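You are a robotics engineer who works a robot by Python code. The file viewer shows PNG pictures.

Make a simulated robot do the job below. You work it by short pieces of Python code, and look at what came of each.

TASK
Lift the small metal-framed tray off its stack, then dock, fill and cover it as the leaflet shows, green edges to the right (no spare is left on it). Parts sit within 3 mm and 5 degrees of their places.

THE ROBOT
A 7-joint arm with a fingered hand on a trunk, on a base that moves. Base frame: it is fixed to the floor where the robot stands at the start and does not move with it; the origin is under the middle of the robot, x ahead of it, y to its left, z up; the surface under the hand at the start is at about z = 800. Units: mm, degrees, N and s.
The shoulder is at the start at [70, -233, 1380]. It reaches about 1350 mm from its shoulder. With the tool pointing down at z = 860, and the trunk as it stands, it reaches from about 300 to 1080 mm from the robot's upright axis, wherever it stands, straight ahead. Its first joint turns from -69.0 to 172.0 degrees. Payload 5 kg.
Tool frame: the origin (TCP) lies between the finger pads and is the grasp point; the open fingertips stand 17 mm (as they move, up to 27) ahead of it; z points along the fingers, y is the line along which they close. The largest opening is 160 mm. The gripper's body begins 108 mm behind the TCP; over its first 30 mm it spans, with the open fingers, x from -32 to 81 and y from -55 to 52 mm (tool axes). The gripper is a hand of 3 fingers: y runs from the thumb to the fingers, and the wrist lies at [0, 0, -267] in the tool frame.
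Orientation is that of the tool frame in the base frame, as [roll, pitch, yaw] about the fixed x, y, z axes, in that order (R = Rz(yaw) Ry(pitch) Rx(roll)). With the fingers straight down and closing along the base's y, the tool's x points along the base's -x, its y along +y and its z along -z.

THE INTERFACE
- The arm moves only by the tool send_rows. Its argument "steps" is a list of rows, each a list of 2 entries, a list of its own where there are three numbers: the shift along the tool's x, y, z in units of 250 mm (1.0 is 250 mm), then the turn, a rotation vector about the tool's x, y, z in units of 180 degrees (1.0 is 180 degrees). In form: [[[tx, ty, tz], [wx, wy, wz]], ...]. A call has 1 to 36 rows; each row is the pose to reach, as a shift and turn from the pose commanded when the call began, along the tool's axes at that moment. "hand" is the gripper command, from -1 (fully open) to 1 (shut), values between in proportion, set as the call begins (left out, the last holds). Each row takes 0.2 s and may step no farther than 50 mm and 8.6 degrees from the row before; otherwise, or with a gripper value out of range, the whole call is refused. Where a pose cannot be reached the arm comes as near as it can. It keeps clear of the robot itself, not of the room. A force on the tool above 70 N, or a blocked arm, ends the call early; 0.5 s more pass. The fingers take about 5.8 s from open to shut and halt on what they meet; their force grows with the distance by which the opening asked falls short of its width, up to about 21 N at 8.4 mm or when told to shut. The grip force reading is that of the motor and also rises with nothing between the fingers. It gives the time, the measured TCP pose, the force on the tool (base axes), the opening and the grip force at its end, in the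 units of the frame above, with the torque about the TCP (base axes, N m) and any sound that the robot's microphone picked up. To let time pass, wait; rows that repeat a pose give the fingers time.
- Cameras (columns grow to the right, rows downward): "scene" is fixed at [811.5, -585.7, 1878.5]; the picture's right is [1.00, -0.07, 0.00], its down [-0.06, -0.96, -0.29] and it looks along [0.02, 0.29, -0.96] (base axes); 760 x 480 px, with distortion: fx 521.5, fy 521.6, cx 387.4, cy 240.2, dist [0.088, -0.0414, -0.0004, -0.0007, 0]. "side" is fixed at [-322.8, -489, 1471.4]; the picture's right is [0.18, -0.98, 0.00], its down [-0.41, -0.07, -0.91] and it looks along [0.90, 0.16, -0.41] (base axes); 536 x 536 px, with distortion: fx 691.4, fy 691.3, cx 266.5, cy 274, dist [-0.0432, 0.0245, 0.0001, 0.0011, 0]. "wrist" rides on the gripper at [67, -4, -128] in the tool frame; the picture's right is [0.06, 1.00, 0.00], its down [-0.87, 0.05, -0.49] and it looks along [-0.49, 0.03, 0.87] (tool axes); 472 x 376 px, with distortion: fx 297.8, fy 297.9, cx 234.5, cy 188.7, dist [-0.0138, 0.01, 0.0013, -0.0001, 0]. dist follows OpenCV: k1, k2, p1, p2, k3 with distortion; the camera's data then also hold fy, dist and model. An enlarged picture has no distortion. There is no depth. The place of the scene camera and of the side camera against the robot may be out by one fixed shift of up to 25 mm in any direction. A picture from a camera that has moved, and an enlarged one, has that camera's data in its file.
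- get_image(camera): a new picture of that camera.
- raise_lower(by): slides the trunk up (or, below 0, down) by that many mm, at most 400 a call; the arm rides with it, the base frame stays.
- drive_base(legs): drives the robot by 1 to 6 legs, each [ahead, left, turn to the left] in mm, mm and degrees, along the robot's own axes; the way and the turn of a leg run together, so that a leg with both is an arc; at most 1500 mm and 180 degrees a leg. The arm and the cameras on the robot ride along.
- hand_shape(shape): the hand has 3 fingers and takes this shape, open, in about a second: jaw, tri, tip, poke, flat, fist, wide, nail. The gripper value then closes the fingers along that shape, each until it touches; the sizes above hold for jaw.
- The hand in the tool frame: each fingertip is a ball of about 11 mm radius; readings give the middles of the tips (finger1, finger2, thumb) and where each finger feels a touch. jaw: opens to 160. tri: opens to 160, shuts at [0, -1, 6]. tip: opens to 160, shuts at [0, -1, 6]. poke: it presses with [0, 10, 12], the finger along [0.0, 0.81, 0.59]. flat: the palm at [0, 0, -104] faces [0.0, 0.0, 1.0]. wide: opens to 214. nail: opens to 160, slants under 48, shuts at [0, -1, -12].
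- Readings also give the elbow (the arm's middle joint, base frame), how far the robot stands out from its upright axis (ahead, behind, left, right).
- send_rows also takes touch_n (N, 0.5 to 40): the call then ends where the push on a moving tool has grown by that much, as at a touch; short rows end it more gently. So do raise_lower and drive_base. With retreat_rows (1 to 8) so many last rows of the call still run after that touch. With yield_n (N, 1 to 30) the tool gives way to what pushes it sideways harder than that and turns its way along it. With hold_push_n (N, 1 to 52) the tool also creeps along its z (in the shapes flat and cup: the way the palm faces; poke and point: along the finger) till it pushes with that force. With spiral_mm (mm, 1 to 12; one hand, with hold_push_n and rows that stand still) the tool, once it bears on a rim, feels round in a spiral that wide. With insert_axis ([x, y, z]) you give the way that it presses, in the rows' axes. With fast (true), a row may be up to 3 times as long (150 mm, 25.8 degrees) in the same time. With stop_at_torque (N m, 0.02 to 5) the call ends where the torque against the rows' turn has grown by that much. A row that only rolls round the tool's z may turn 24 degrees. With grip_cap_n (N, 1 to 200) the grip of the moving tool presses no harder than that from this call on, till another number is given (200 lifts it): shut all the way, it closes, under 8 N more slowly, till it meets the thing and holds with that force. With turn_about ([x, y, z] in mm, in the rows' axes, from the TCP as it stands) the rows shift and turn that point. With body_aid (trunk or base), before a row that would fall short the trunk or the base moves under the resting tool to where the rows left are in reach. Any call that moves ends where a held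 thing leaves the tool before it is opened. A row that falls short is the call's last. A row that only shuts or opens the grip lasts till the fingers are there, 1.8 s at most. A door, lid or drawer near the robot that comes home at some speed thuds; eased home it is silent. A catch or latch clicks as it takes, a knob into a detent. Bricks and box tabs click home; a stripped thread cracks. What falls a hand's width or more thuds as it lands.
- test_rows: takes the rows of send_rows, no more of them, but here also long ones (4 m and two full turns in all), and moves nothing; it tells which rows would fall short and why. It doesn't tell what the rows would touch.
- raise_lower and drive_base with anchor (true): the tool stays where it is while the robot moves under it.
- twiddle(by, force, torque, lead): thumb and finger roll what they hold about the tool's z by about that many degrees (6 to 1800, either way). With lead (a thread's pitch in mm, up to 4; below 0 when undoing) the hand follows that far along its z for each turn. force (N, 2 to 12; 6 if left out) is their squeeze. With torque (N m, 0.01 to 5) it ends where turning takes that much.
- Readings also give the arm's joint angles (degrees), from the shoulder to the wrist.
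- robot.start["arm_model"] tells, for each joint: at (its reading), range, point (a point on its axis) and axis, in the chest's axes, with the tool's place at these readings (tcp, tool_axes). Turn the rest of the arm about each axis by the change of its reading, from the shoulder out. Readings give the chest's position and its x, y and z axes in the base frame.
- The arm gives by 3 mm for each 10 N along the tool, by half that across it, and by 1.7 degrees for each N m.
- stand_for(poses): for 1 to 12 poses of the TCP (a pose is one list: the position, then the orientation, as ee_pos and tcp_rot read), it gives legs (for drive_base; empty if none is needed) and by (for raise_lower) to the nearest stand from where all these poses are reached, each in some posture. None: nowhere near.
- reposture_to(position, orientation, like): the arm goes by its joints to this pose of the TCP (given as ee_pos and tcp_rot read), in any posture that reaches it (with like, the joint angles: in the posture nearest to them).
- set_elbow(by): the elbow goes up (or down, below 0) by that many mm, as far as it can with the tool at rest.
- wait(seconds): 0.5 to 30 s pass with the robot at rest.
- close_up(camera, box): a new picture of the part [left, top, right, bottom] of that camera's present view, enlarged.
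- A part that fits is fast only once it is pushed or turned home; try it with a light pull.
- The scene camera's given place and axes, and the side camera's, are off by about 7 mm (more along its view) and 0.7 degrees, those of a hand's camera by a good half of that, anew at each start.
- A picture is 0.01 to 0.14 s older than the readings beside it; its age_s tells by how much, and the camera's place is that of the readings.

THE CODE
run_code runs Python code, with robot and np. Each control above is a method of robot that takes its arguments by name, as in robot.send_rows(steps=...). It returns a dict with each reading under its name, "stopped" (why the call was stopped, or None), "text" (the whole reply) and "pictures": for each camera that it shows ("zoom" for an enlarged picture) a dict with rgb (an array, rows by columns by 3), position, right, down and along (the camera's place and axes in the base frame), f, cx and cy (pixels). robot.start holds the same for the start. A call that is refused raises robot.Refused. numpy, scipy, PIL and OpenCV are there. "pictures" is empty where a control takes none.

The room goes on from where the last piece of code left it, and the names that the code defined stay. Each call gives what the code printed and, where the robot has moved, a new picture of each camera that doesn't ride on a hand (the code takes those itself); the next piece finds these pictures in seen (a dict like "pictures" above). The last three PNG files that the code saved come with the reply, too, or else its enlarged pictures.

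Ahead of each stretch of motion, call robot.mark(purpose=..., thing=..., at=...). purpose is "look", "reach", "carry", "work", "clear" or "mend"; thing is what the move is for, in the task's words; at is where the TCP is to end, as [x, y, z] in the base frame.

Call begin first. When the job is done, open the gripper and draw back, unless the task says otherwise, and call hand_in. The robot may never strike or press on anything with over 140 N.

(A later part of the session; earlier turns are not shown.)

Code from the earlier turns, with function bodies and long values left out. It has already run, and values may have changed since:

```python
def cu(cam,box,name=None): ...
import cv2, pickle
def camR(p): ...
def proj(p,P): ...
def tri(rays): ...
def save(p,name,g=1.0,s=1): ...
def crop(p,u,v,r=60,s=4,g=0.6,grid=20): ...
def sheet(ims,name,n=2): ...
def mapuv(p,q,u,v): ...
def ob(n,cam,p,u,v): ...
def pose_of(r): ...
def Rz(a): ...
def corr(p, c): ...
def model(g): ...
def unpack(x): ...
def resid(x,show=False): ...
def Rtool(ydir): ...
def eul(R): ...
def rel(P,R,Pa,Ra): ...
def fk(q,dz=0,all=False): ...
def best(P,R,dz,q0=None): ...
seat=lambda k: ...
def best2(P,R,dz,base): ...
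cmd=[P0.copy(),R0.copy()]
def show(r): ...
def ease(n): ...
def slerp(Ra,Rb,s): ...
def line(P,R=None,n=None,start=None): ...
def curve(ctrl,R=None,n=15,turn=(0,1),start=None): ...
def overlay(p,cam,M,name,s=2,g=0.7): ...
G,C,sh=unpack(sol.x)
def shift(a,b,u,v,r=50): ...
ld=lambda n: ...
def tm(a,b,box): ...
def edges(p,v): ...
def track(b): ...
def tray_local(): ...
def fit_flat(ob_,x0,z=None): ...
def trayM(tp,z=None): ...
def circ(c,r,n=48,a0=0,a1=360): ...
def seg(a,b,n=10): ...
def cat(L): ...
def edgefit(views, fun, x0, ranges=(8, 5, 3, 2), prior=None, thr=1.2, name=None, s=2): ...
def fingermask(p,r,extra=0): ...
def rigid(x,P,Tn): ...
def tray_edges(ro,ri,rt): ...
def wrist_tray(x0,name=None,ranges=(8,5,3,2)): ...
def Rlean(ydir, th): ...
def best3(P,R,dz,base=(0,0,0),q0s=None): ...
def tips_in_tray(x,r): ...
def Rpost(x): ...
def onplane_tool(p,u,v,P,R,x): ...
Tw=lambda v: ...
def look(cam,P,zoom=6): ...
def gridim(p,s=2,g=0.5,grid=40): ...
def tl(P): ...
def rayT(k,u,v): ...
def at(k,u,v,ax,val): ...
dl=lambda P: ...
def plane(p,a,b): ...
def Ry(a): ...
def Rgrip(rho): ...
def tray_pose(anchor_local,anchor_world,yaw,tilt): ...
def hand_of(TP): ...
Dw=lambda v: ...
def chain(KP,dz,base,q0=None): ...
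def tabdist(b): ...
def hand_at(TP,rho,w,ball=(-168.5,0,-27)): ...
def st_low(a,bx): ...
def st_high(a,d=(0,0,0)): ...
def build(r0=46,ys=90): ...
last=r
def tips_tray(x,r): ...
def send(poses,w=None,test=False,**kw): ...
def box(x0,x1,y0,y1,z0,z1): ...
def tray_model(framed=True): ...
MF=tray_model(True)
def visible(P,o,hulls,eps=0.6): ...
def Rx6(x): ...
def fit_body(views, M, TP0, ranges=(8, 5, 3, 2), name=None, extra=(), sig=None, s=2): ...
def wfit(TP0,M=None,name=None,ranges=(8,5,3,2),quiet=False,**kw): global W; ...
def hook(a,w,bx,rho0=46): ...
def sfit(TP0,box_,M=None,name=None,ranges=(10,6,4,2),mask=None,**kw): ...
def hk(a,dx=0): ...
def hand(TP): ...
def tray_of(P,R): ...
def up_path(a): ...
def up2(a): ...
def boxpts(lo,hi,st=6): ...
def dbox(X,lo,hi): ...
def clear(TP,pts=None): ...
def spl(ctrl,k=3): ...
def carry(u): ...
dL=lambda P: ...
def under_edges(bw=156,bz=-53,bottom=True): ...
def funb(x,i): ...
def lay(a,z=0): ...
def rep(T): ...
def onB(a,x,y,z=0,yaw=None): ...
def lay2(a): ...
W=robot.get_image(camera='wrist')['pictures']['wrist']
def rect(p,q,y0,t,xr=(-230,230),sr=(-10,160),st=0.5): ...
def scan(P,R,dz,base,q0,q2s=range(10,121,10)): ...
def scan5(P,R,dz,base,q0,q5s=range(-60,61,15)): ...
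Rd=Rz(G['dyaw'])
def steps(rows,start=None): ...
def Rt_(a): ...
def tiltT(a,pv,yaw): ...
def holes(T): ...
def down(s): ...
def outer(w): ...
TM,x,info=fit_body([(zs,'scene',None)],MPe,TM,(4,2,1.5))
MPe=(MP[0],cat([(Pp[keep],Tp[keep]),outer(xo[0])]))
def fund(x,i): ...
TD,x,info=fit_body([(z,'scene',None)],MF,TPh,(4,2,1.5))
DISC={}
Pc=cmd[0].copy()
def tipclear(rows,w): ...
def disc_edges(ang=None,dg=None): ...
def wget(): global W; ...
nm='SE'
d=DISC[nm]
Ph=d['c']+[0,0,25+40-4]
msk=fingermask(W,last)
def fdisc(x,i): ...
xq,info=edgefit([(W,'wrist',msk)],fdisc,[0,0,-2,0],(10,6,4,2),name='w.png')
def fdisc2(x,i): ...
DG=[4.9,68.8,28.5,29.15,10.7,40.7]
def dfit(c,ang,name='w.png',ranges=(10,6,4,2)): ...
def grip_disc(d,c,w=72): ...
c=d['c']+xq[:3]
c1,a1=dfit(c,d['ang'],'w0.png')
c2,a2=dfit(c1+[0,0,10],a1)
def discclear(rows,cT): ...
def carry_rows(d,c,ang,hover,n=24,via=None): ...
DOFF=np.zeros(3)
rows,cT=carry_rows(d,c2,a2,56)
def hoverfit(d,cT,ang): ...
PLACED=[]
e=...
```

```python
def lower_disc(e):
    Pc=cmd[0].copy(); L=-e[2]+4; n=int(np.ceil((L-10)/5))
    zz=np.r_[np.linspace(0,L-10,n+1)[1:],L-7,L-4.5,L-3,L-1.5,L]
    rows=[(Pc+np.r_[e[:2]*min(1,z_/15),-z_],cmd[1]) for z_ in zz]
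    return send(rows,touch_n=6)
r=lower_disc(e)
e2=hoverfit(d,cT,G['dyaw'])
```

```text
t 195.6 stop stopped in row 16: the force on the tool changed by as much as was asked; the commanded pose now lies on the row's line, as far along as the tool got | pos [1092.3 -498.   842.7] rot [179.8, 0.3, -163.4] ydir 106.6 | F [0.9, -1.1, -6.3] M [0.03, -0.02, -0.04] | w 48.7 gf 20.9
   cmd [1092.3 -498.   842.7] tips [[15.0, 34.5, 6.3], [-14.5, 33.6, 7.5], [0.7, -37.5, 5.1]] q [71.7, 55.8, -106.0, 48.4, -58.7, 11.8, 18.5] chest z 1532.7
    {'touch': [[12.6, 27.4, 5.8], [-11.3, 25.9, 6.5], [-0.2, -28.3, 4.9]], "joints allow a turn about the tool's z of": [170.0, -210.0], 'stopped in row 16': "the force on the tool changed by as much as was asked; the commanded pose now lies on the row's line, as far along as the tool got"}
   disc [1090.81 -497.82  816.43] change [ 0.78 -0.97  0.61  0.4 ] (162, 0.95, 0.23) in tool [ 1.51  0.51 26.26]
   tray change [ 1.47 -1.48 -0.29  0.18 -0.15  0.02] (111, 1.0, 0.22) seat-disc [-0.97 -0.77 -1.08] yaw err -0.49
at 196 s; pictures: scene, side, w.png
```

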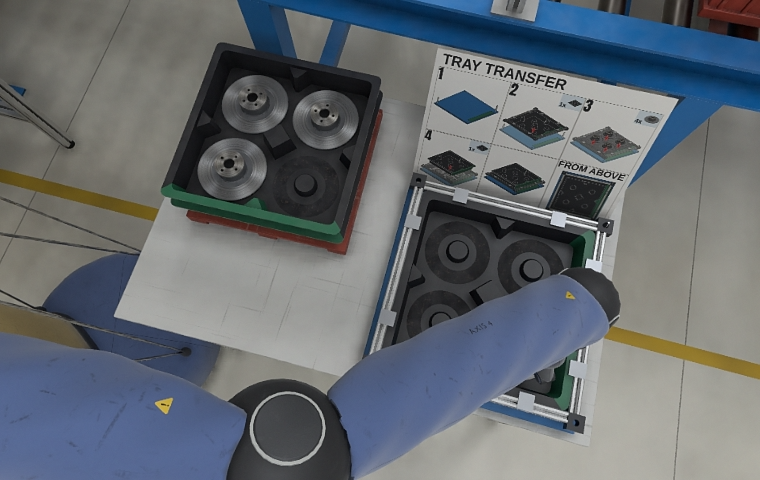

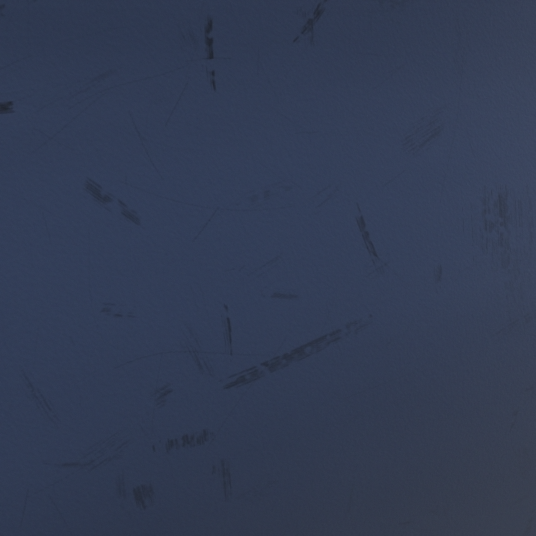

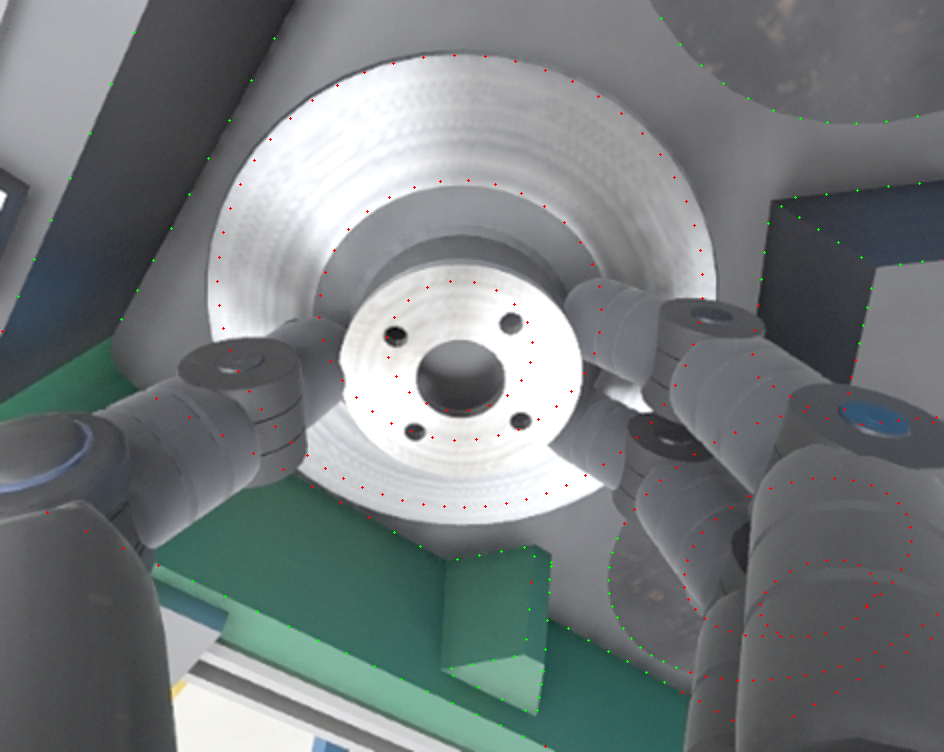

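```python
def release(d,e2,w=70):
    Pc=cmd[0]+np.r_[np.clip(e2[:2]*0.7,-1.2,1.2),-0.7]
    robot.mark(purpose='clear',thing='brake disc',at=[float(x) for x in Pc+[0,0,60]])
    r=send([(Pc,cmd[1])]*2,w=w); PLACED.append(d['seat']-[0,0,2]); return r
def reach_rows(Pt,ydir,n=21):
    Pc=cmd[0].copy(); P,R=pose_of(last); zt=TM[0][2]+48
    dirv=(Pt-Pc)*[1,1,0]; dirv/=np.linalg.norm(dirv)
    return curve([Pc+[0,0,60],np.r_[(Pc+dirv*40)[:2],zt-10],np.r_[(Pt-dirv*120)[:2],zt],np.r_[Pt[:2],zt],Pt],R=Rtool(ydir),n=n,turn=(0.2,0.85))
r=release(d,e2)
if last['gripper_width']<60: r=send([tuple(cmd)]*2)
nm='NE'; d=DISC[nm]
SOFF=np.array([-0.4,-1.8,0])
rows=reach_rows(d['c']+[0,0,58]+SOFF,117.5-d['turn']/2); print(steps(rows)); tipclear(rows,70)
```

```text
t 196.5 stop None | pos [1091.  -497.5  841.4] rot [179.8, 0.3, -163.3] ydir 106.7 | F [-0.3, 0.5, 0.3] M [0.0, -0.01, -0.03] | w 60.0 gf 0.0
   cmd [1091.62 -498.54  842.  ] tips [[14.6, 40.9, 6.9], [-14.8, 40.8, 7.2], [0.3, -43.2, 5.5]] q [71.5, 55.7, -106.0, 48.1, -58.6, 11.8, 18.5] chest z 1533.4
    {"joints allow a turn about the tool's z of": [170.0, -210.0]}
(21, np.float64(50.2), np.float64(1.02))
[1092. -499.  847.] 341 223 -12
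[1091. -498.  860.] 340 226 -12
[1090. -497.  881.] 338 231 -7
[1087. -492.  908.] 333 238 20
[1077. -479.  938.] 319 245 50
[1056. -451.  952.] 288 234 65
[1031. -417.  960.] 253 217 72
[1003. -380.  964.] 216 197 77
[ 974. -341.  967.] 178 175 80
[ 944. -302.  969.] 139 152 82
[ 914. -261.  970.] 101 128 83
[ 885. -222.  972.] 65 106 84
[ 856. -183.  973.] 38 97 85
[ 828. -146.  973.] 33 105 94
[ 802. -111.  974.] 34 125 113
[779. -80. 975.] 34 134 135
[759. -53. 974.] 33 145 156
[743. -32. 967.] 26 156 171
[734. -20. 952.] 12 163 176
[732. -17. 939.] -1 163 174
[732. -17. 935.] -6 163 173
at 197 s; pictures: scene, side
```

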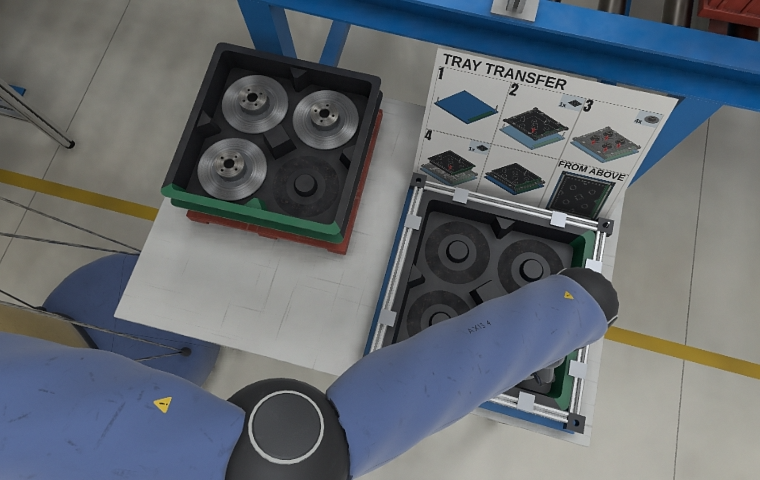

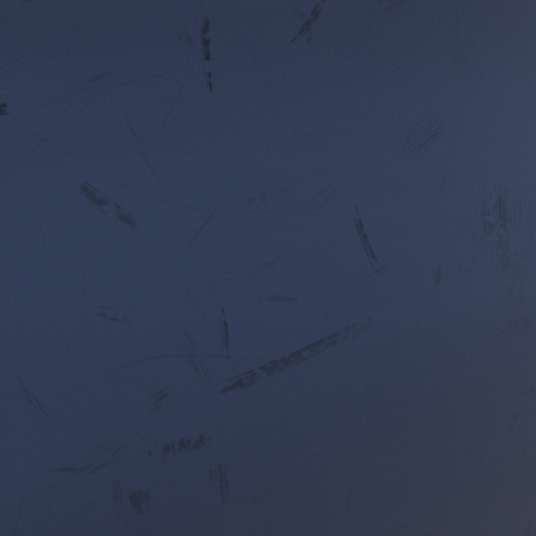

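```python
def grip_disc(d,c,bias=np.array([-1.3,-0.5,-0.5])):
    P,R=pose_of(last)
    tgt=c+[0,0,25]-R[:,1]*0.5+bias
    r=send(line(cmd[0]+(tgt-P),n=5))
    if r['stopped']: return None
    cc,aa=dfit(c,d['ang'],None); P,R=pose_of(last); t=R.T@(cc-P)
    if np.abs(t[:2]).max()>3.5 or not 23<t[2]<28 or last['wrist_force'][2]>2.5: print('not shutting'); return None
    return send([tuple(cmd)]*2,w=0)
def go_pick(nm,n=23):
    d=DISC[nm]
    rows=reach_rows(d['c']+[0,0,58]+SOFF,117.5-d['turn']/2,n); print(steps(rows))
    robot.mark(purpose='reach',thing='brake disc',at=[float(x) for x in d['c']+[0,0,25]])
    r=send(rows)
    if r['stopped']: return None
    c,a=dfit(d['c'],d['ang'],'w0.png')
    if np.linalg.norm(c-d['c'])>5: print('disc off'); return None
    if grip_disc(d,c) is None: return None
    return dfit(c,d['ang'])
res=go_pick('NE')
def dockcheck(name='f.png',seats=('SE',),box=[330,160,710,400]):
    z=cu('scene',box)
    for s in seats:
        def f(x,i):
            p,t=disc_edges(G['dyaw']+x[2]); return p+DISC[s]['seat']+[x[0],x[1],0],t
        x,info=edgefit([(z,'scene',None)],f,[0,0,0],(5,3,2),name=name); print('   placed',s,x,info)
dockcheck()
```

```text
(23, np.float64(45.9), np.float64(0.94))
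t 201.5 stop None | pos [731.  -14.3 934.4] rot [179.9, 0.4, -153.9] ydir 116.1 | F [0.0, -0.9, -0.4] M [-0.02, 0.02, 0.02] | w 69.9 gf 0.1
   cmd [731.75 -17.07 934.78] tips [[15.0, 44.8, 7.8], [-15.5, 45.7, 7.4], [-0.1, -47.5, 5.3]] q [80.1, 35.3, -103.6, 92.1, -70.8, -9.3, 67.9] chest z 1533.7
    {"joints allow a turn about the tool's z of": [110.0, -250.0]}
   disc [731.31 -15.09 876.73] change [-0.83  0.18 -0.05  0.67] (189, 0.95, 0.24) in tool [ 0.47 -0.95 57.67]
t 202.8 stop None | pos [730.6 -16.6 901.2] rot [179.9, 0.4, -153.9] ydir 116.1 | F [-0.3, 0.4, 0.2] M [-0.01, -0.01, 0.01] | w 69.9 gf 0.1
   cmd [730.98 -18.81 901.6 ] tips [[15.0, 44.8, 7.8], [-15.5, 45.7, 7.4], [-0.1, -47.5, 5.3]] q [78.6, 34.7, -105.3, 90.3, -68.0, -10.1, 66.7] chest z 1533.4
    {"joints allow a turn about the tool's z of": [110.0, -250.0]}
   disc [732.44 -16.8  876.31] change [ 1.13 -1.71 -0.42  0.01] (175, 0.99, 0.24) in tool [-1.39 -1.03 24.9 ]
t 204.4 stop None | pos [730.8 -16.7 901. ] rot [179.9, 0.3, -154.0] ydir 116.0 | F [0.1, -1.7, 0.1] M [-0.01, -0.04, -0.02] | w 49.8 gf 21.3
   cmd [730.98 -18.81 901.6 ] tips [[15.2, 34.0, 6.1], [-15.1, 35.3, 6.1], [-0.8, -37.0, 4.6]] q [78.6, 34.7, -105.3, 90.3, -67.9, -10.1, 66.7] chest z 1533.4
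    {'mean force': [-0.09, 0.05, 0.1], 'touch': [[11.2, 26.7, 5.6], [-12.4, 27.1, 5.3], [-1.1, -27.7, 4.4]], "joints allow a turn about the tool's z of": [110.0, -250.0]}
   disc [732.41 -16.81 876.18] change [ 1.09 -1.71 -0.55  0.14] (153, 0.97, 0.21) in tool [-1.27 -0.84 24.82]
   placed SE [0.73 1.15 0.08] (242, 1.0, 0.01)
at 204 s; pictures: scene, side, w0.png, w.png, f.png
```

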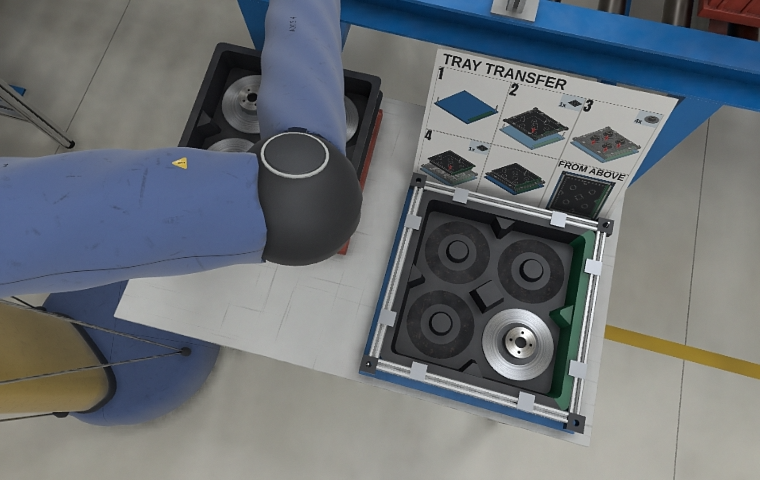

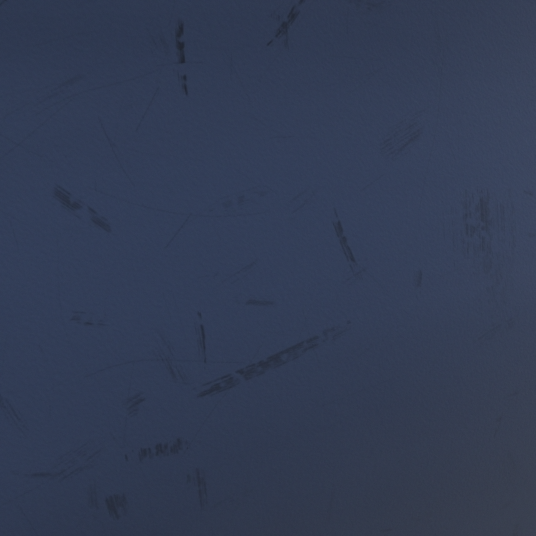

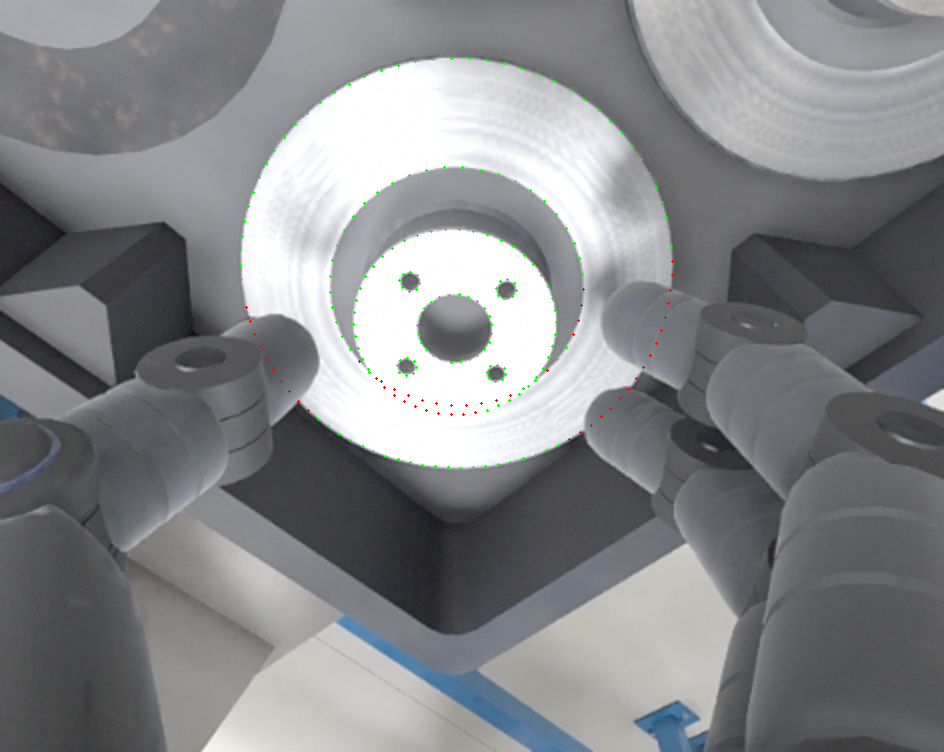

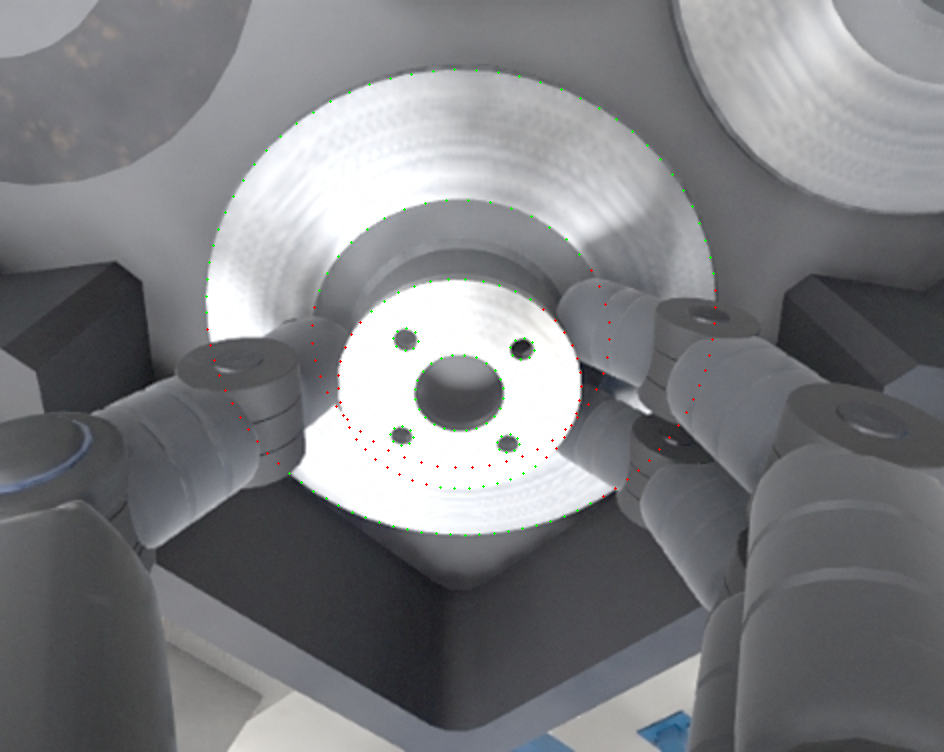

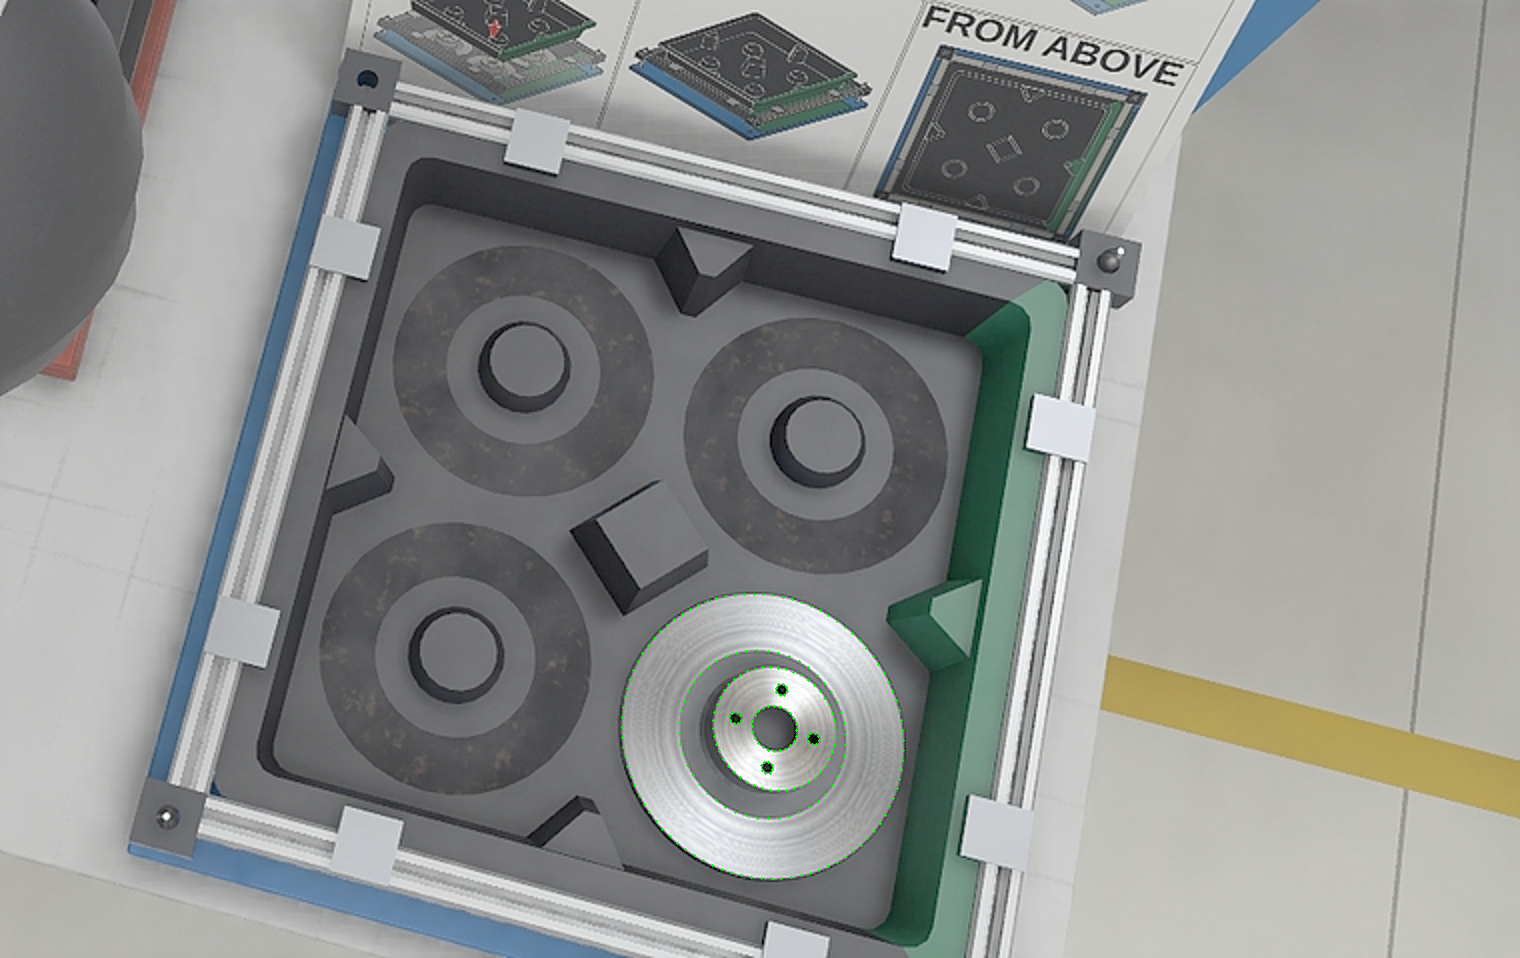

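```python
d=DISC['NE']; c,a=res
DOFF=np.array([0.3,-0.8,0])
rows,cT=carry_rows(d,c,a,22,n=27,via=Dw([-220,150,0]))
cl=discclear(rows,cT); print(steps(rows)); print(cl.T)
if cl.min()>=5:
    robot.mark(purpose='carry',thing='brake disc',at=[float(x) for x in d['seat']+[0,0,25]])
    r=send(rows)
    e=hoverfit(d,cT,G['dyaw'])
```

```text
(27, np.float64(37.0), np.float64(0.24))
[[  6.   7.   9.  11.  17.  32.  36.  37.  37.  37.  36.  37.  57.  87. 121. 155. 188. 219. 247. 272. 295. 312. 315. 315. 315. 315. 315.]
 [131. 131. 131. 130. 129. 118.  96.  74.  54.  43.  46.  56.  67.  76.  82.  87.  92.  96. 100. 102. 104. 103.  94.  86.  80.  76.  75.]
 [135. 136. 138. 142. 148. 146. 130. 112.  97.  90.  89.  88.  87.  86.  86.  84.  81.  75.  67.  56.  44.  33.  17.  13.  11.  10.   9.]]
t 210.8 stop None | pos [1134.1 -350.7  867.2] rot [180.0, 0.5, -151.8] ydir 118.2 | F [0.6, 0.1, -7.1] M [0.0, 0.04, 0.0] | w 49.0 gf 21.1
   cmd [1135.05 -352.28  864.96] tips [[15.2, 34.0, 6.1], [-14.8, 34.4, 7.4], [-0.8, -37.0, 4.6]] q [75.2, 40.7, -110.9, 33.1, -61.8, 17.9, 8.7] chest z 1533.0
    {'touch': [[12.4, 25.7, 5.5], [-12.1, 28.3, 5.7], [-1.0, -28.2, 5.5]], "joints allow a turn about the tool's z of": [200.0, -200.0]}
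   disc [1134.3  -349.17  841.08] change [-1.51  1.57 -1.31 -0.29] (144, 0.92, 0.25) in tool [-0.67  1.26 26.13]
   tray change [ 0.84  0.59 -0.15  0.19  0.08  0.04] (100, 0.99, 0.22) seat-disc [  2.87  -1.69 -25.7 ] yaw err 0.21
at 211 s; pictures: scene, side, w.png
```

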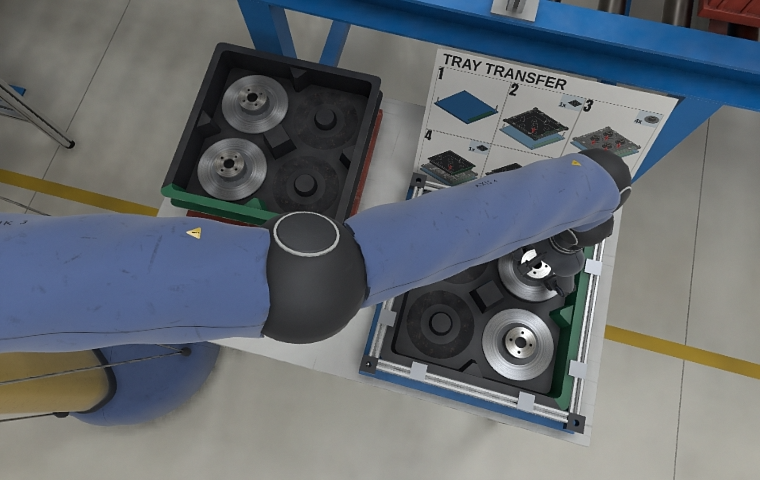

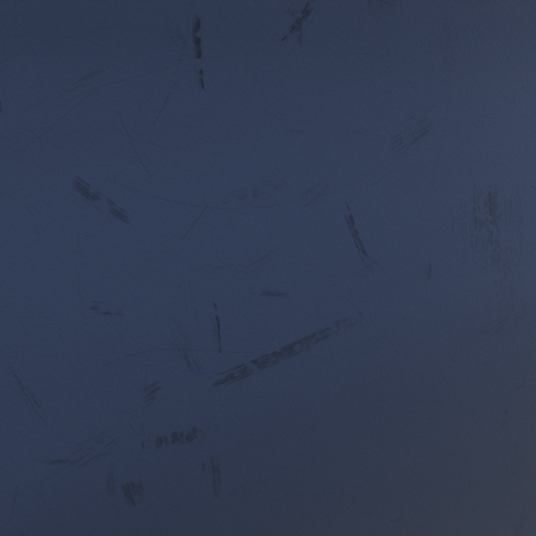

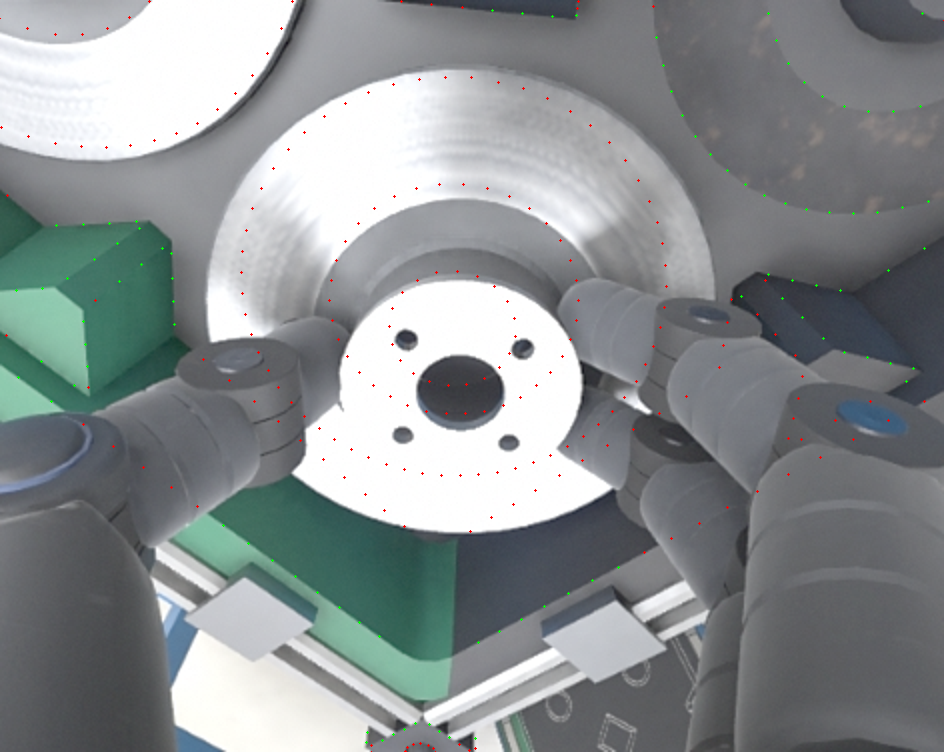

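```python
def lower_disc(e):
    Pc=cmd[0].copy(); L=-e[2]+4; n=int(np.ceil((L-10)/5))
    zz=np.r_[np.linspace(0,L-10,n+1)[1:],L-7,L-4.5,L-3,L-1.5,L]
    rows=[(Pc+np.r_[e[:2]*min(1,z_/10),-z_],cmd[1]) for z_ in zz]
    return send(rows,touch_n=6)
r=lower_disc(e*[.9,.9,1])
e2=hoverfit(d,cT,G['dyaw'])
```

```text
t 213.0 stop stopped in row 8: the force on the tool changed by as much as was asked; the commanded pose now lies on the row's line, as far along as the tool got | pos [1137.1 -352.5  842.4] rot [179.8, 0.2, -151.2] ydir 118.8 | F [-0.2, -0.2, -7.3] M [-0.01, -0.02, 0.01] | w 48.8 gf 21.1
   cmd [1137.1 -352.5  842.4] tips [[15.2, 34.0, 6.1], [-14.8, 34.4, 7.4], [-0.8, -37.0, 4.6]] q [72.6, 36.6, -113.1, 24.6, -60.6, 22.8, 6.1] chest z 1534.2
    {'touch': [[12.5, 25.8, 6.5], [-11.6, 27.9, 6.6], [-1.7, -28.1, 4.5]], "joints allow a turn about the tool's z of": [170.0, -200.0], 'stopped in row 8': "the force on the tool changed by as much as was asked; the commanded pose now lies on the row's line, as far along as the tool got"}
   disc [1139.27 -350.37  816.81] change [ 0.62  2.14 -0.77  0.31] (146, 0.9, 0.24) in tool [-2.84  0.73 25.61]
   tray change [ 1.57  0.22 -0.33  0.21  0.06  0.09] (70, 0.99, 0.22) seat-disc [-1.4  -0.74 -1.56] yaw err -0.33
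at 213 s; pictures: scene, side, w.png
```

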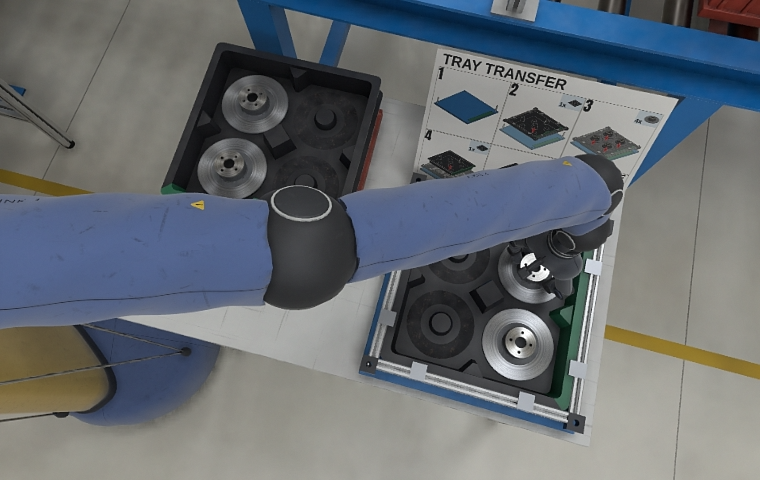

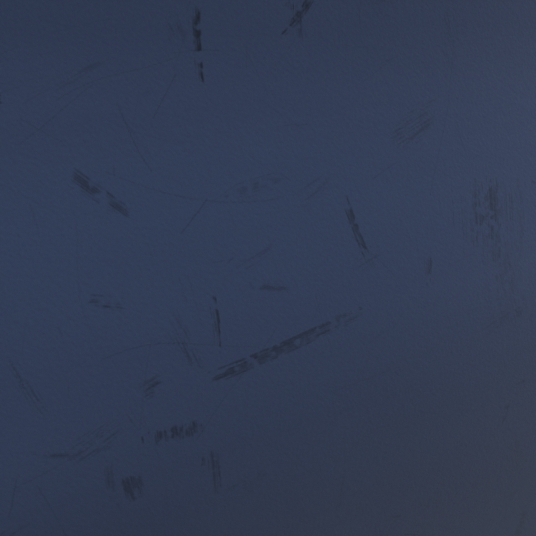

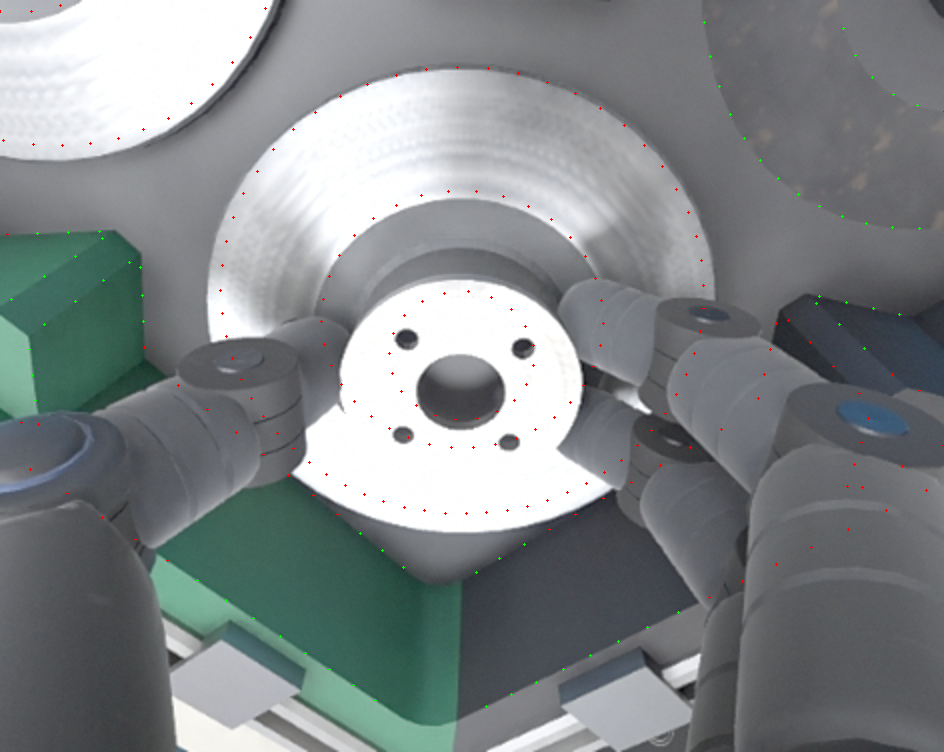

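```python
r=release(d,e2*1.2)
if last['gripper_width']<57: r=send([tuple(cmd)]*2)
SOFF=np.array([0.5,-1.0,0])
res=go_pick('SW',n=24)
dockcheck(seats=('SE','NE'))
```

```text
t 214.0 stop None | pos [1135.5 -352.5  843.4] rot [179.8, 0.2, -151.2] ydir 118.8 | F [0.0, 0.0, 0.5] M [0.01, -0.01, 0.0] | w 68.5 gf 0.1
   cmd [1135.93 -353.12  841.7 ] tips [[15.4, 44.3, 6.0], [-14.8, 45.6, 7.1], [0.1, -47.3, 4.5]] q [72.5, 37.0, -112.8, 25.3, -60.5, 22.3, 6.4] chest z 1533.2
    {"joints allow a turn about the tool's z of": [170.0, -200.0]}
(24, np.float64(46.3), np.float64(1.34))
t 219.9 stop None | pos [ 541.6 -117.8  934.3] rot [179.9, 0.1, -165.5] ydir 104.5 | F [0.4, -0.4, -0.2] M [-0.01, 0.02, -0.01] | w 69.4 gf 0.0
   cmd [ 541.1  -119.35  934.78] tips [[14.6, 45.2, 5.6], [-14.9, 46.0, 6.5], [0.1, -47.3, 4.5]] q [79.9, 39.2, -110.1, 119.8, -70.5, -20.1, 101.8] chest z 1533.1
    {"joints allow a turn about the tool's z of": [70.0, -280.0]}
   disc [ 539.55 -119.03  875.87] change [-1.04 -0.68 -0.9   0.34] (198, 0.96, 0.22) in tool [ 2.39 -0.78 58.42]
t 221.3 stop None | pos [ 538.1 -121.1  901. ] rot [179.8, 0.1, -165.5] ydir 104.5 | F [-1.0, 0.2, 2.5] M [0.09, -0.01, 0.04] | w 69.7 gf 0.0
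   cmd [ 537.87 -121.57  900.85] tips [[14.6, 45.2, 5.6], [-14.9, 46.0, 6.5], [0.1, -47.3, 4.5]] q [77.0, 39.1, -110.7, 117.6, -68.3, -22.5, 99.3] chest z 1533.2
    {'touch': [None, [-13.8, 45.7, 18.5], None], "joints allow a turn about the tool's z of": [70.0, -280.0]}
   disc [ 540.82 -120.68  876.94] change [ 1.27 -1.65  1.07  0.27] (174, 0.97, 0.24) in tool [-2.7  -0.36 24.07]
t 223.1 stop None | pos [ 539. -120.  899.] rot [179.6, 0.1, -165.4] ydir 104.6 | F [0.0, 0.1, -0.1] M [0.13, 0.03, 0.0] | w 50.7 gf 21.0
   cmd [ 537.87 -121.57  900.85] tips [[15.2, 33.7, 6.1], [-14.5, 33.7, 5.4], [0.5, -37.0, 4.0]] q [76.9, 39.2, -110.7, 117.6, -68.1, -22.6, 99.2] chest z 1533.1
    {'mean force': [-0.35, 0.49, 2.1], 'touch': [[11.9, 27.1, 7.1], [-13.2, 27.3, 7.5], [-0.9, -27.7, 4.2]], "joints allow a turn about the tool's z of": [70.0, -280.0]}
   disc [ 540.4  -119.54  877.64] change [ 0.84 -0.51  1.77  0.24] (156, 0.99, 0.24) in tool [-1.43 -0.06 21.37]
   placed SE [0.73 1.15 0.03] (242, 1.0, 0.01)
   placed NE [ 0.91  0.87 -0.07] (238, 0.99, 0.0)
at 223 s; pictures: scene, side, w0.png, w.png, f.png
```

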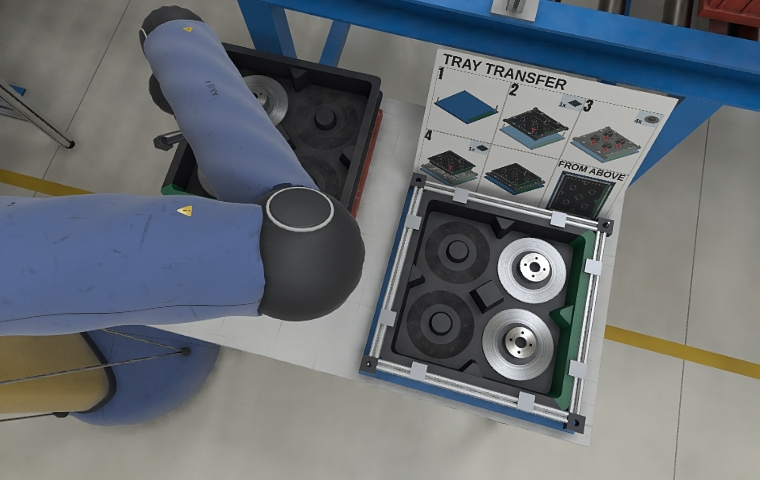

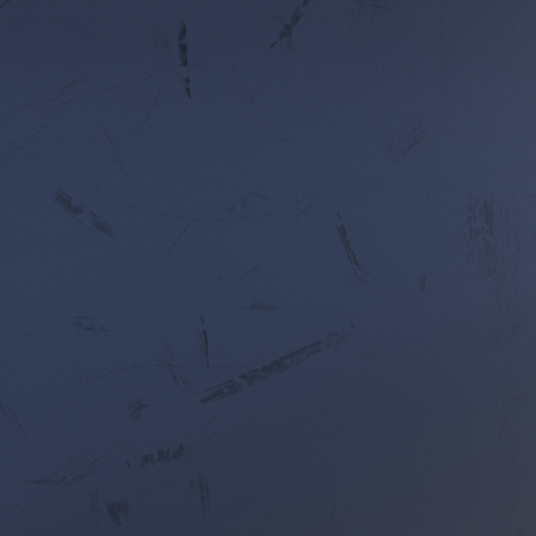

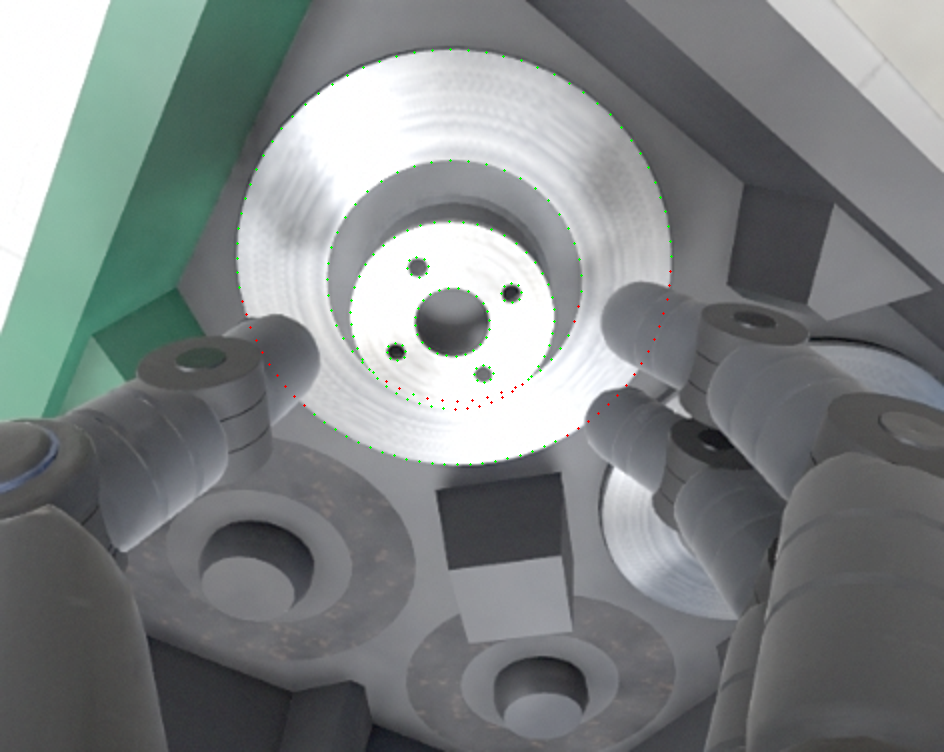

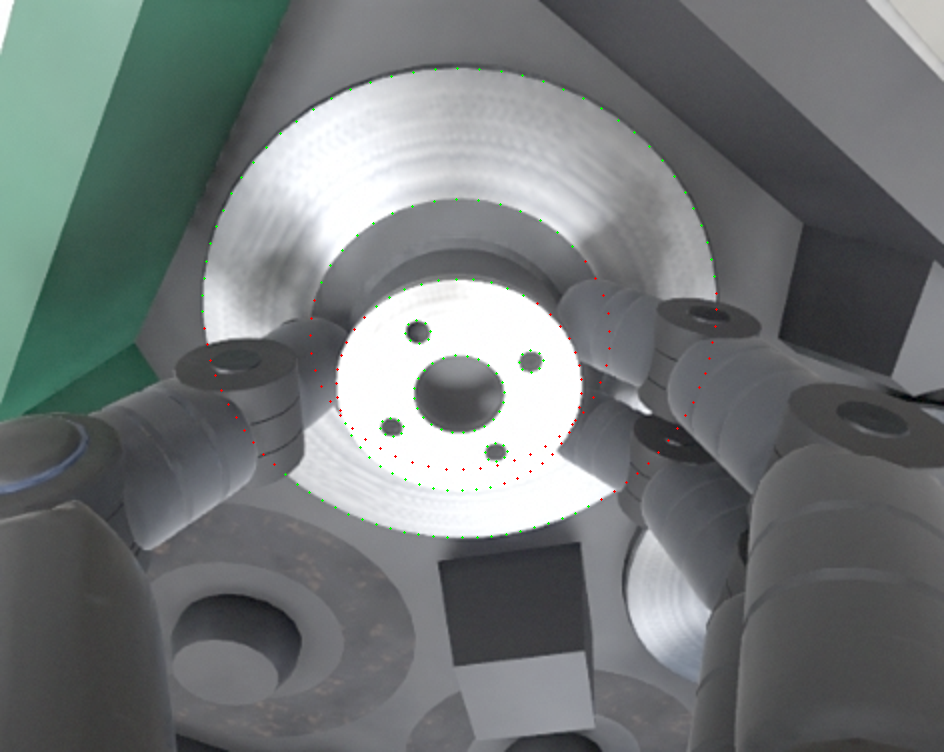

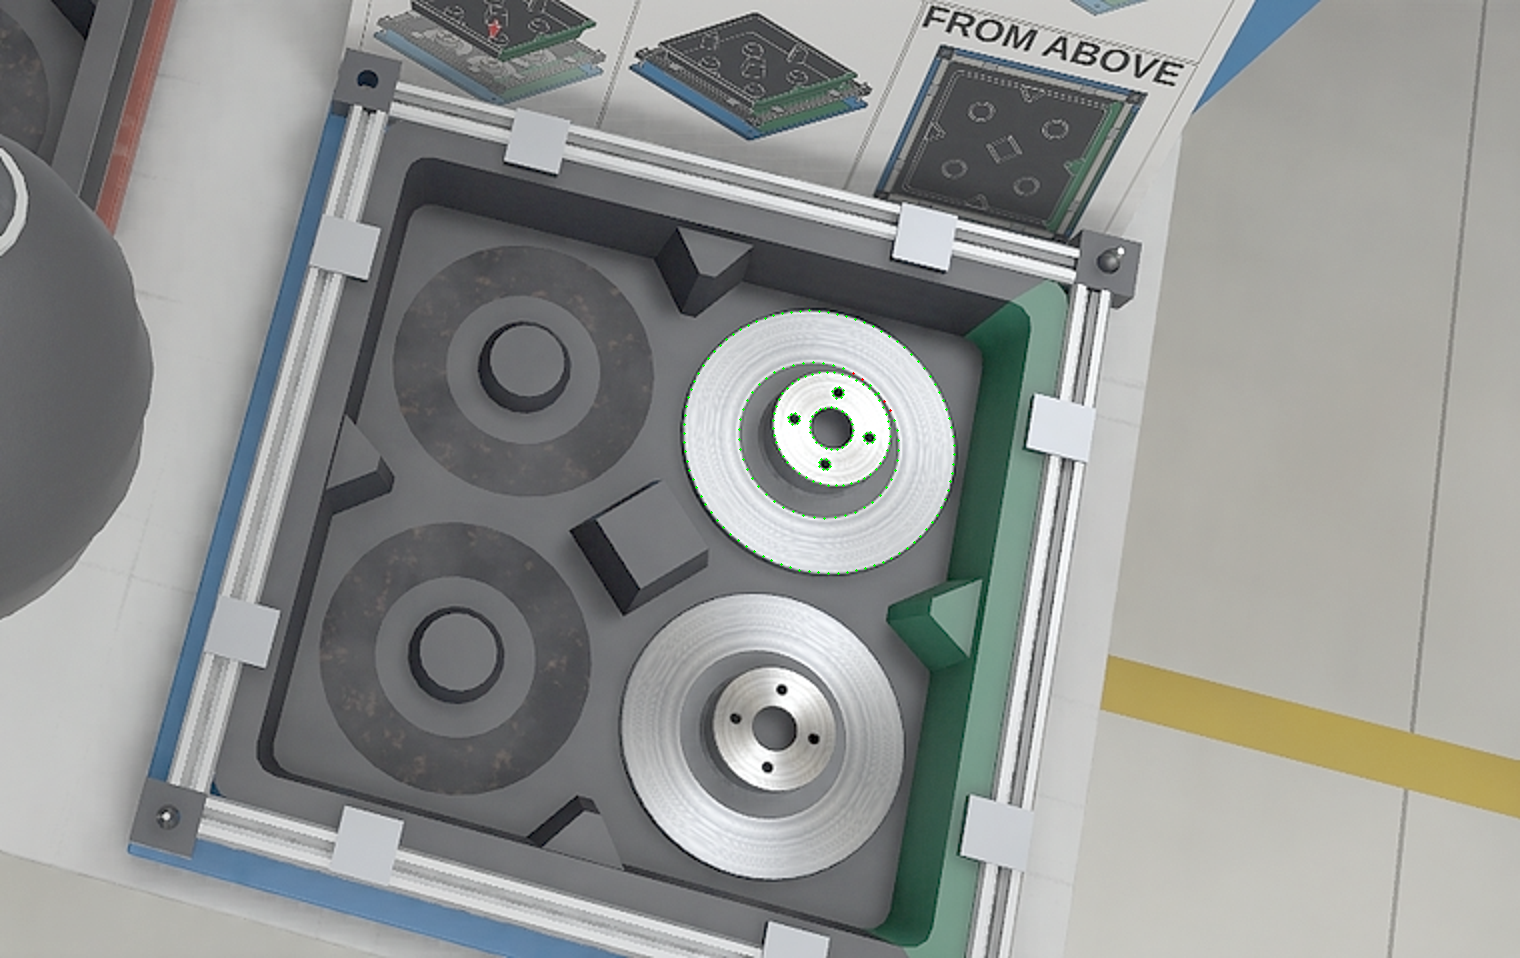

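```python
d=DISC['SW']; c,a=res
robot.mark(purpose='carry',thing='brake disc',at=[float(x) for x in d['seat']+[0,0,25]])
Wb=W
r=send(line(cmd[0]+[0,0,14],n=4))
c2,a2=dfit(c+[0,0,12],a)
def intool(W_,c_):
    q=corr(W_,C['wrist']); return (c_-q['position'])@camR(q)
print(intool(Wb,c),intool(W,c2))
slip=np.linalg.norm(intool(Wb,c)-intool(W,c2))
if slip<2 and last['wrist_force'][2]<-4:
    DOFF=np.array([0.5,-1.3,0])
    rows,cT=carry_rows(d,c2,a2,22,n=26)
    cl=discclear(rows,cT); print(steps(rows)); print(cl.T)
    if cl.min()>=5:
        r=send(rows)
        e=hoverfit(d,cT,G['dyaw'])
```

```text
t 224.2 stop None | pos [ 537.2 -120.   914.9] rot [179.7, 0.1, -165.5] ydir 104.5 | F [-0.8, 0.0, -7.4] M [0.0, 0.01, 0.01] | w 50.1 gf 20.8
   cmd [ 537.87 -121.57  914.85] tips [[14.7, 32.9, 6.4], [-14.5, 33.7, 5.4], [0.5, -37.0, 4.0]] q [77.9, 39.3, -110.1, 118.9, -69.5, -21.9, 100.7] chest z 1533.1
    {'touch': [[11.8, 26.2, 5.9], [-12.0, 27.2, 6.0], [-1.2, -28.4, 4.1]], "joints allow a turn about the tool's z of": [70.0, -280.0]}
   disc [ 539.41 -120.21  890.79] change [-0.99 -0.67  1.15  0.32] (152, 0.94, 0.25) in tool [-2.04 -0.89 24.11]
[ -2.65  -9.86 166.95] [ -2.67 -10.08 167.26]
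(26, np.float64(37.1), np.float64(2.39))
[[  7.   8.  10.  14.  29.  36.  38.  38.  37.  37.  36.  36.  35.  34.  31.  40.  62.  88. 113. 136. 155. 158. 158. 158. 158. 158.]
 [307. 308. 310. 313. 312. 298. 281. 263. 246. 231. 219. 210. 206. 206. 211. 218. 226. 233. 236. 238. 239. 234. 230. 227. 226. 225.]
 [286. 287. 288. 290. 288. 270. 246. 220. 192. 164. 137. 113.  95.  87.  85.  81.  76.  69.  58.  46.  34.  18.  13.  11.   9.   9.]]
t 229.9 stop None | pos [ 941.  -451.6  862.1] rot [-179.8, 0.4, -140.6] ydir 129.4 | F [0.1, -0.2, -7.1] M [0.01, 0.03, 0.02] | w 50.3 gf 20.4
   cmd [ 940.97 -451.31  864.24] tips [[14.7, 32.9, 6.4], [-14.5, 33.7, 5.4], [0.5, -37.0, 4.0]] q [80.9, 66.0, -117.2, 82.8, -53.9, -0.3, 16.2] chest z 1535.4
    {'touch': [[12.3, 25.8, 6.2], [-12.0, 26.6, 6.1], [-0.3, -28.2, 4.4]], "joints allow a turn about the tool's z of": [160.0, -190.0]}
   disc [ 941.72 -450.9   838.13] change [-1.61  0.04  0.13 -0.51] (154, 0.97, 0.24) in tool [-0.83  0.17 23.97]
   tray change [ 1.07 -0.78 -0.74  0.27  0.1   0.  ] (142, 0.94, 0.02) seat-disc [  1.85   1.29 -23.  ] yaw err 0.4
at 230 s; pictures: scene, side, w.png
```

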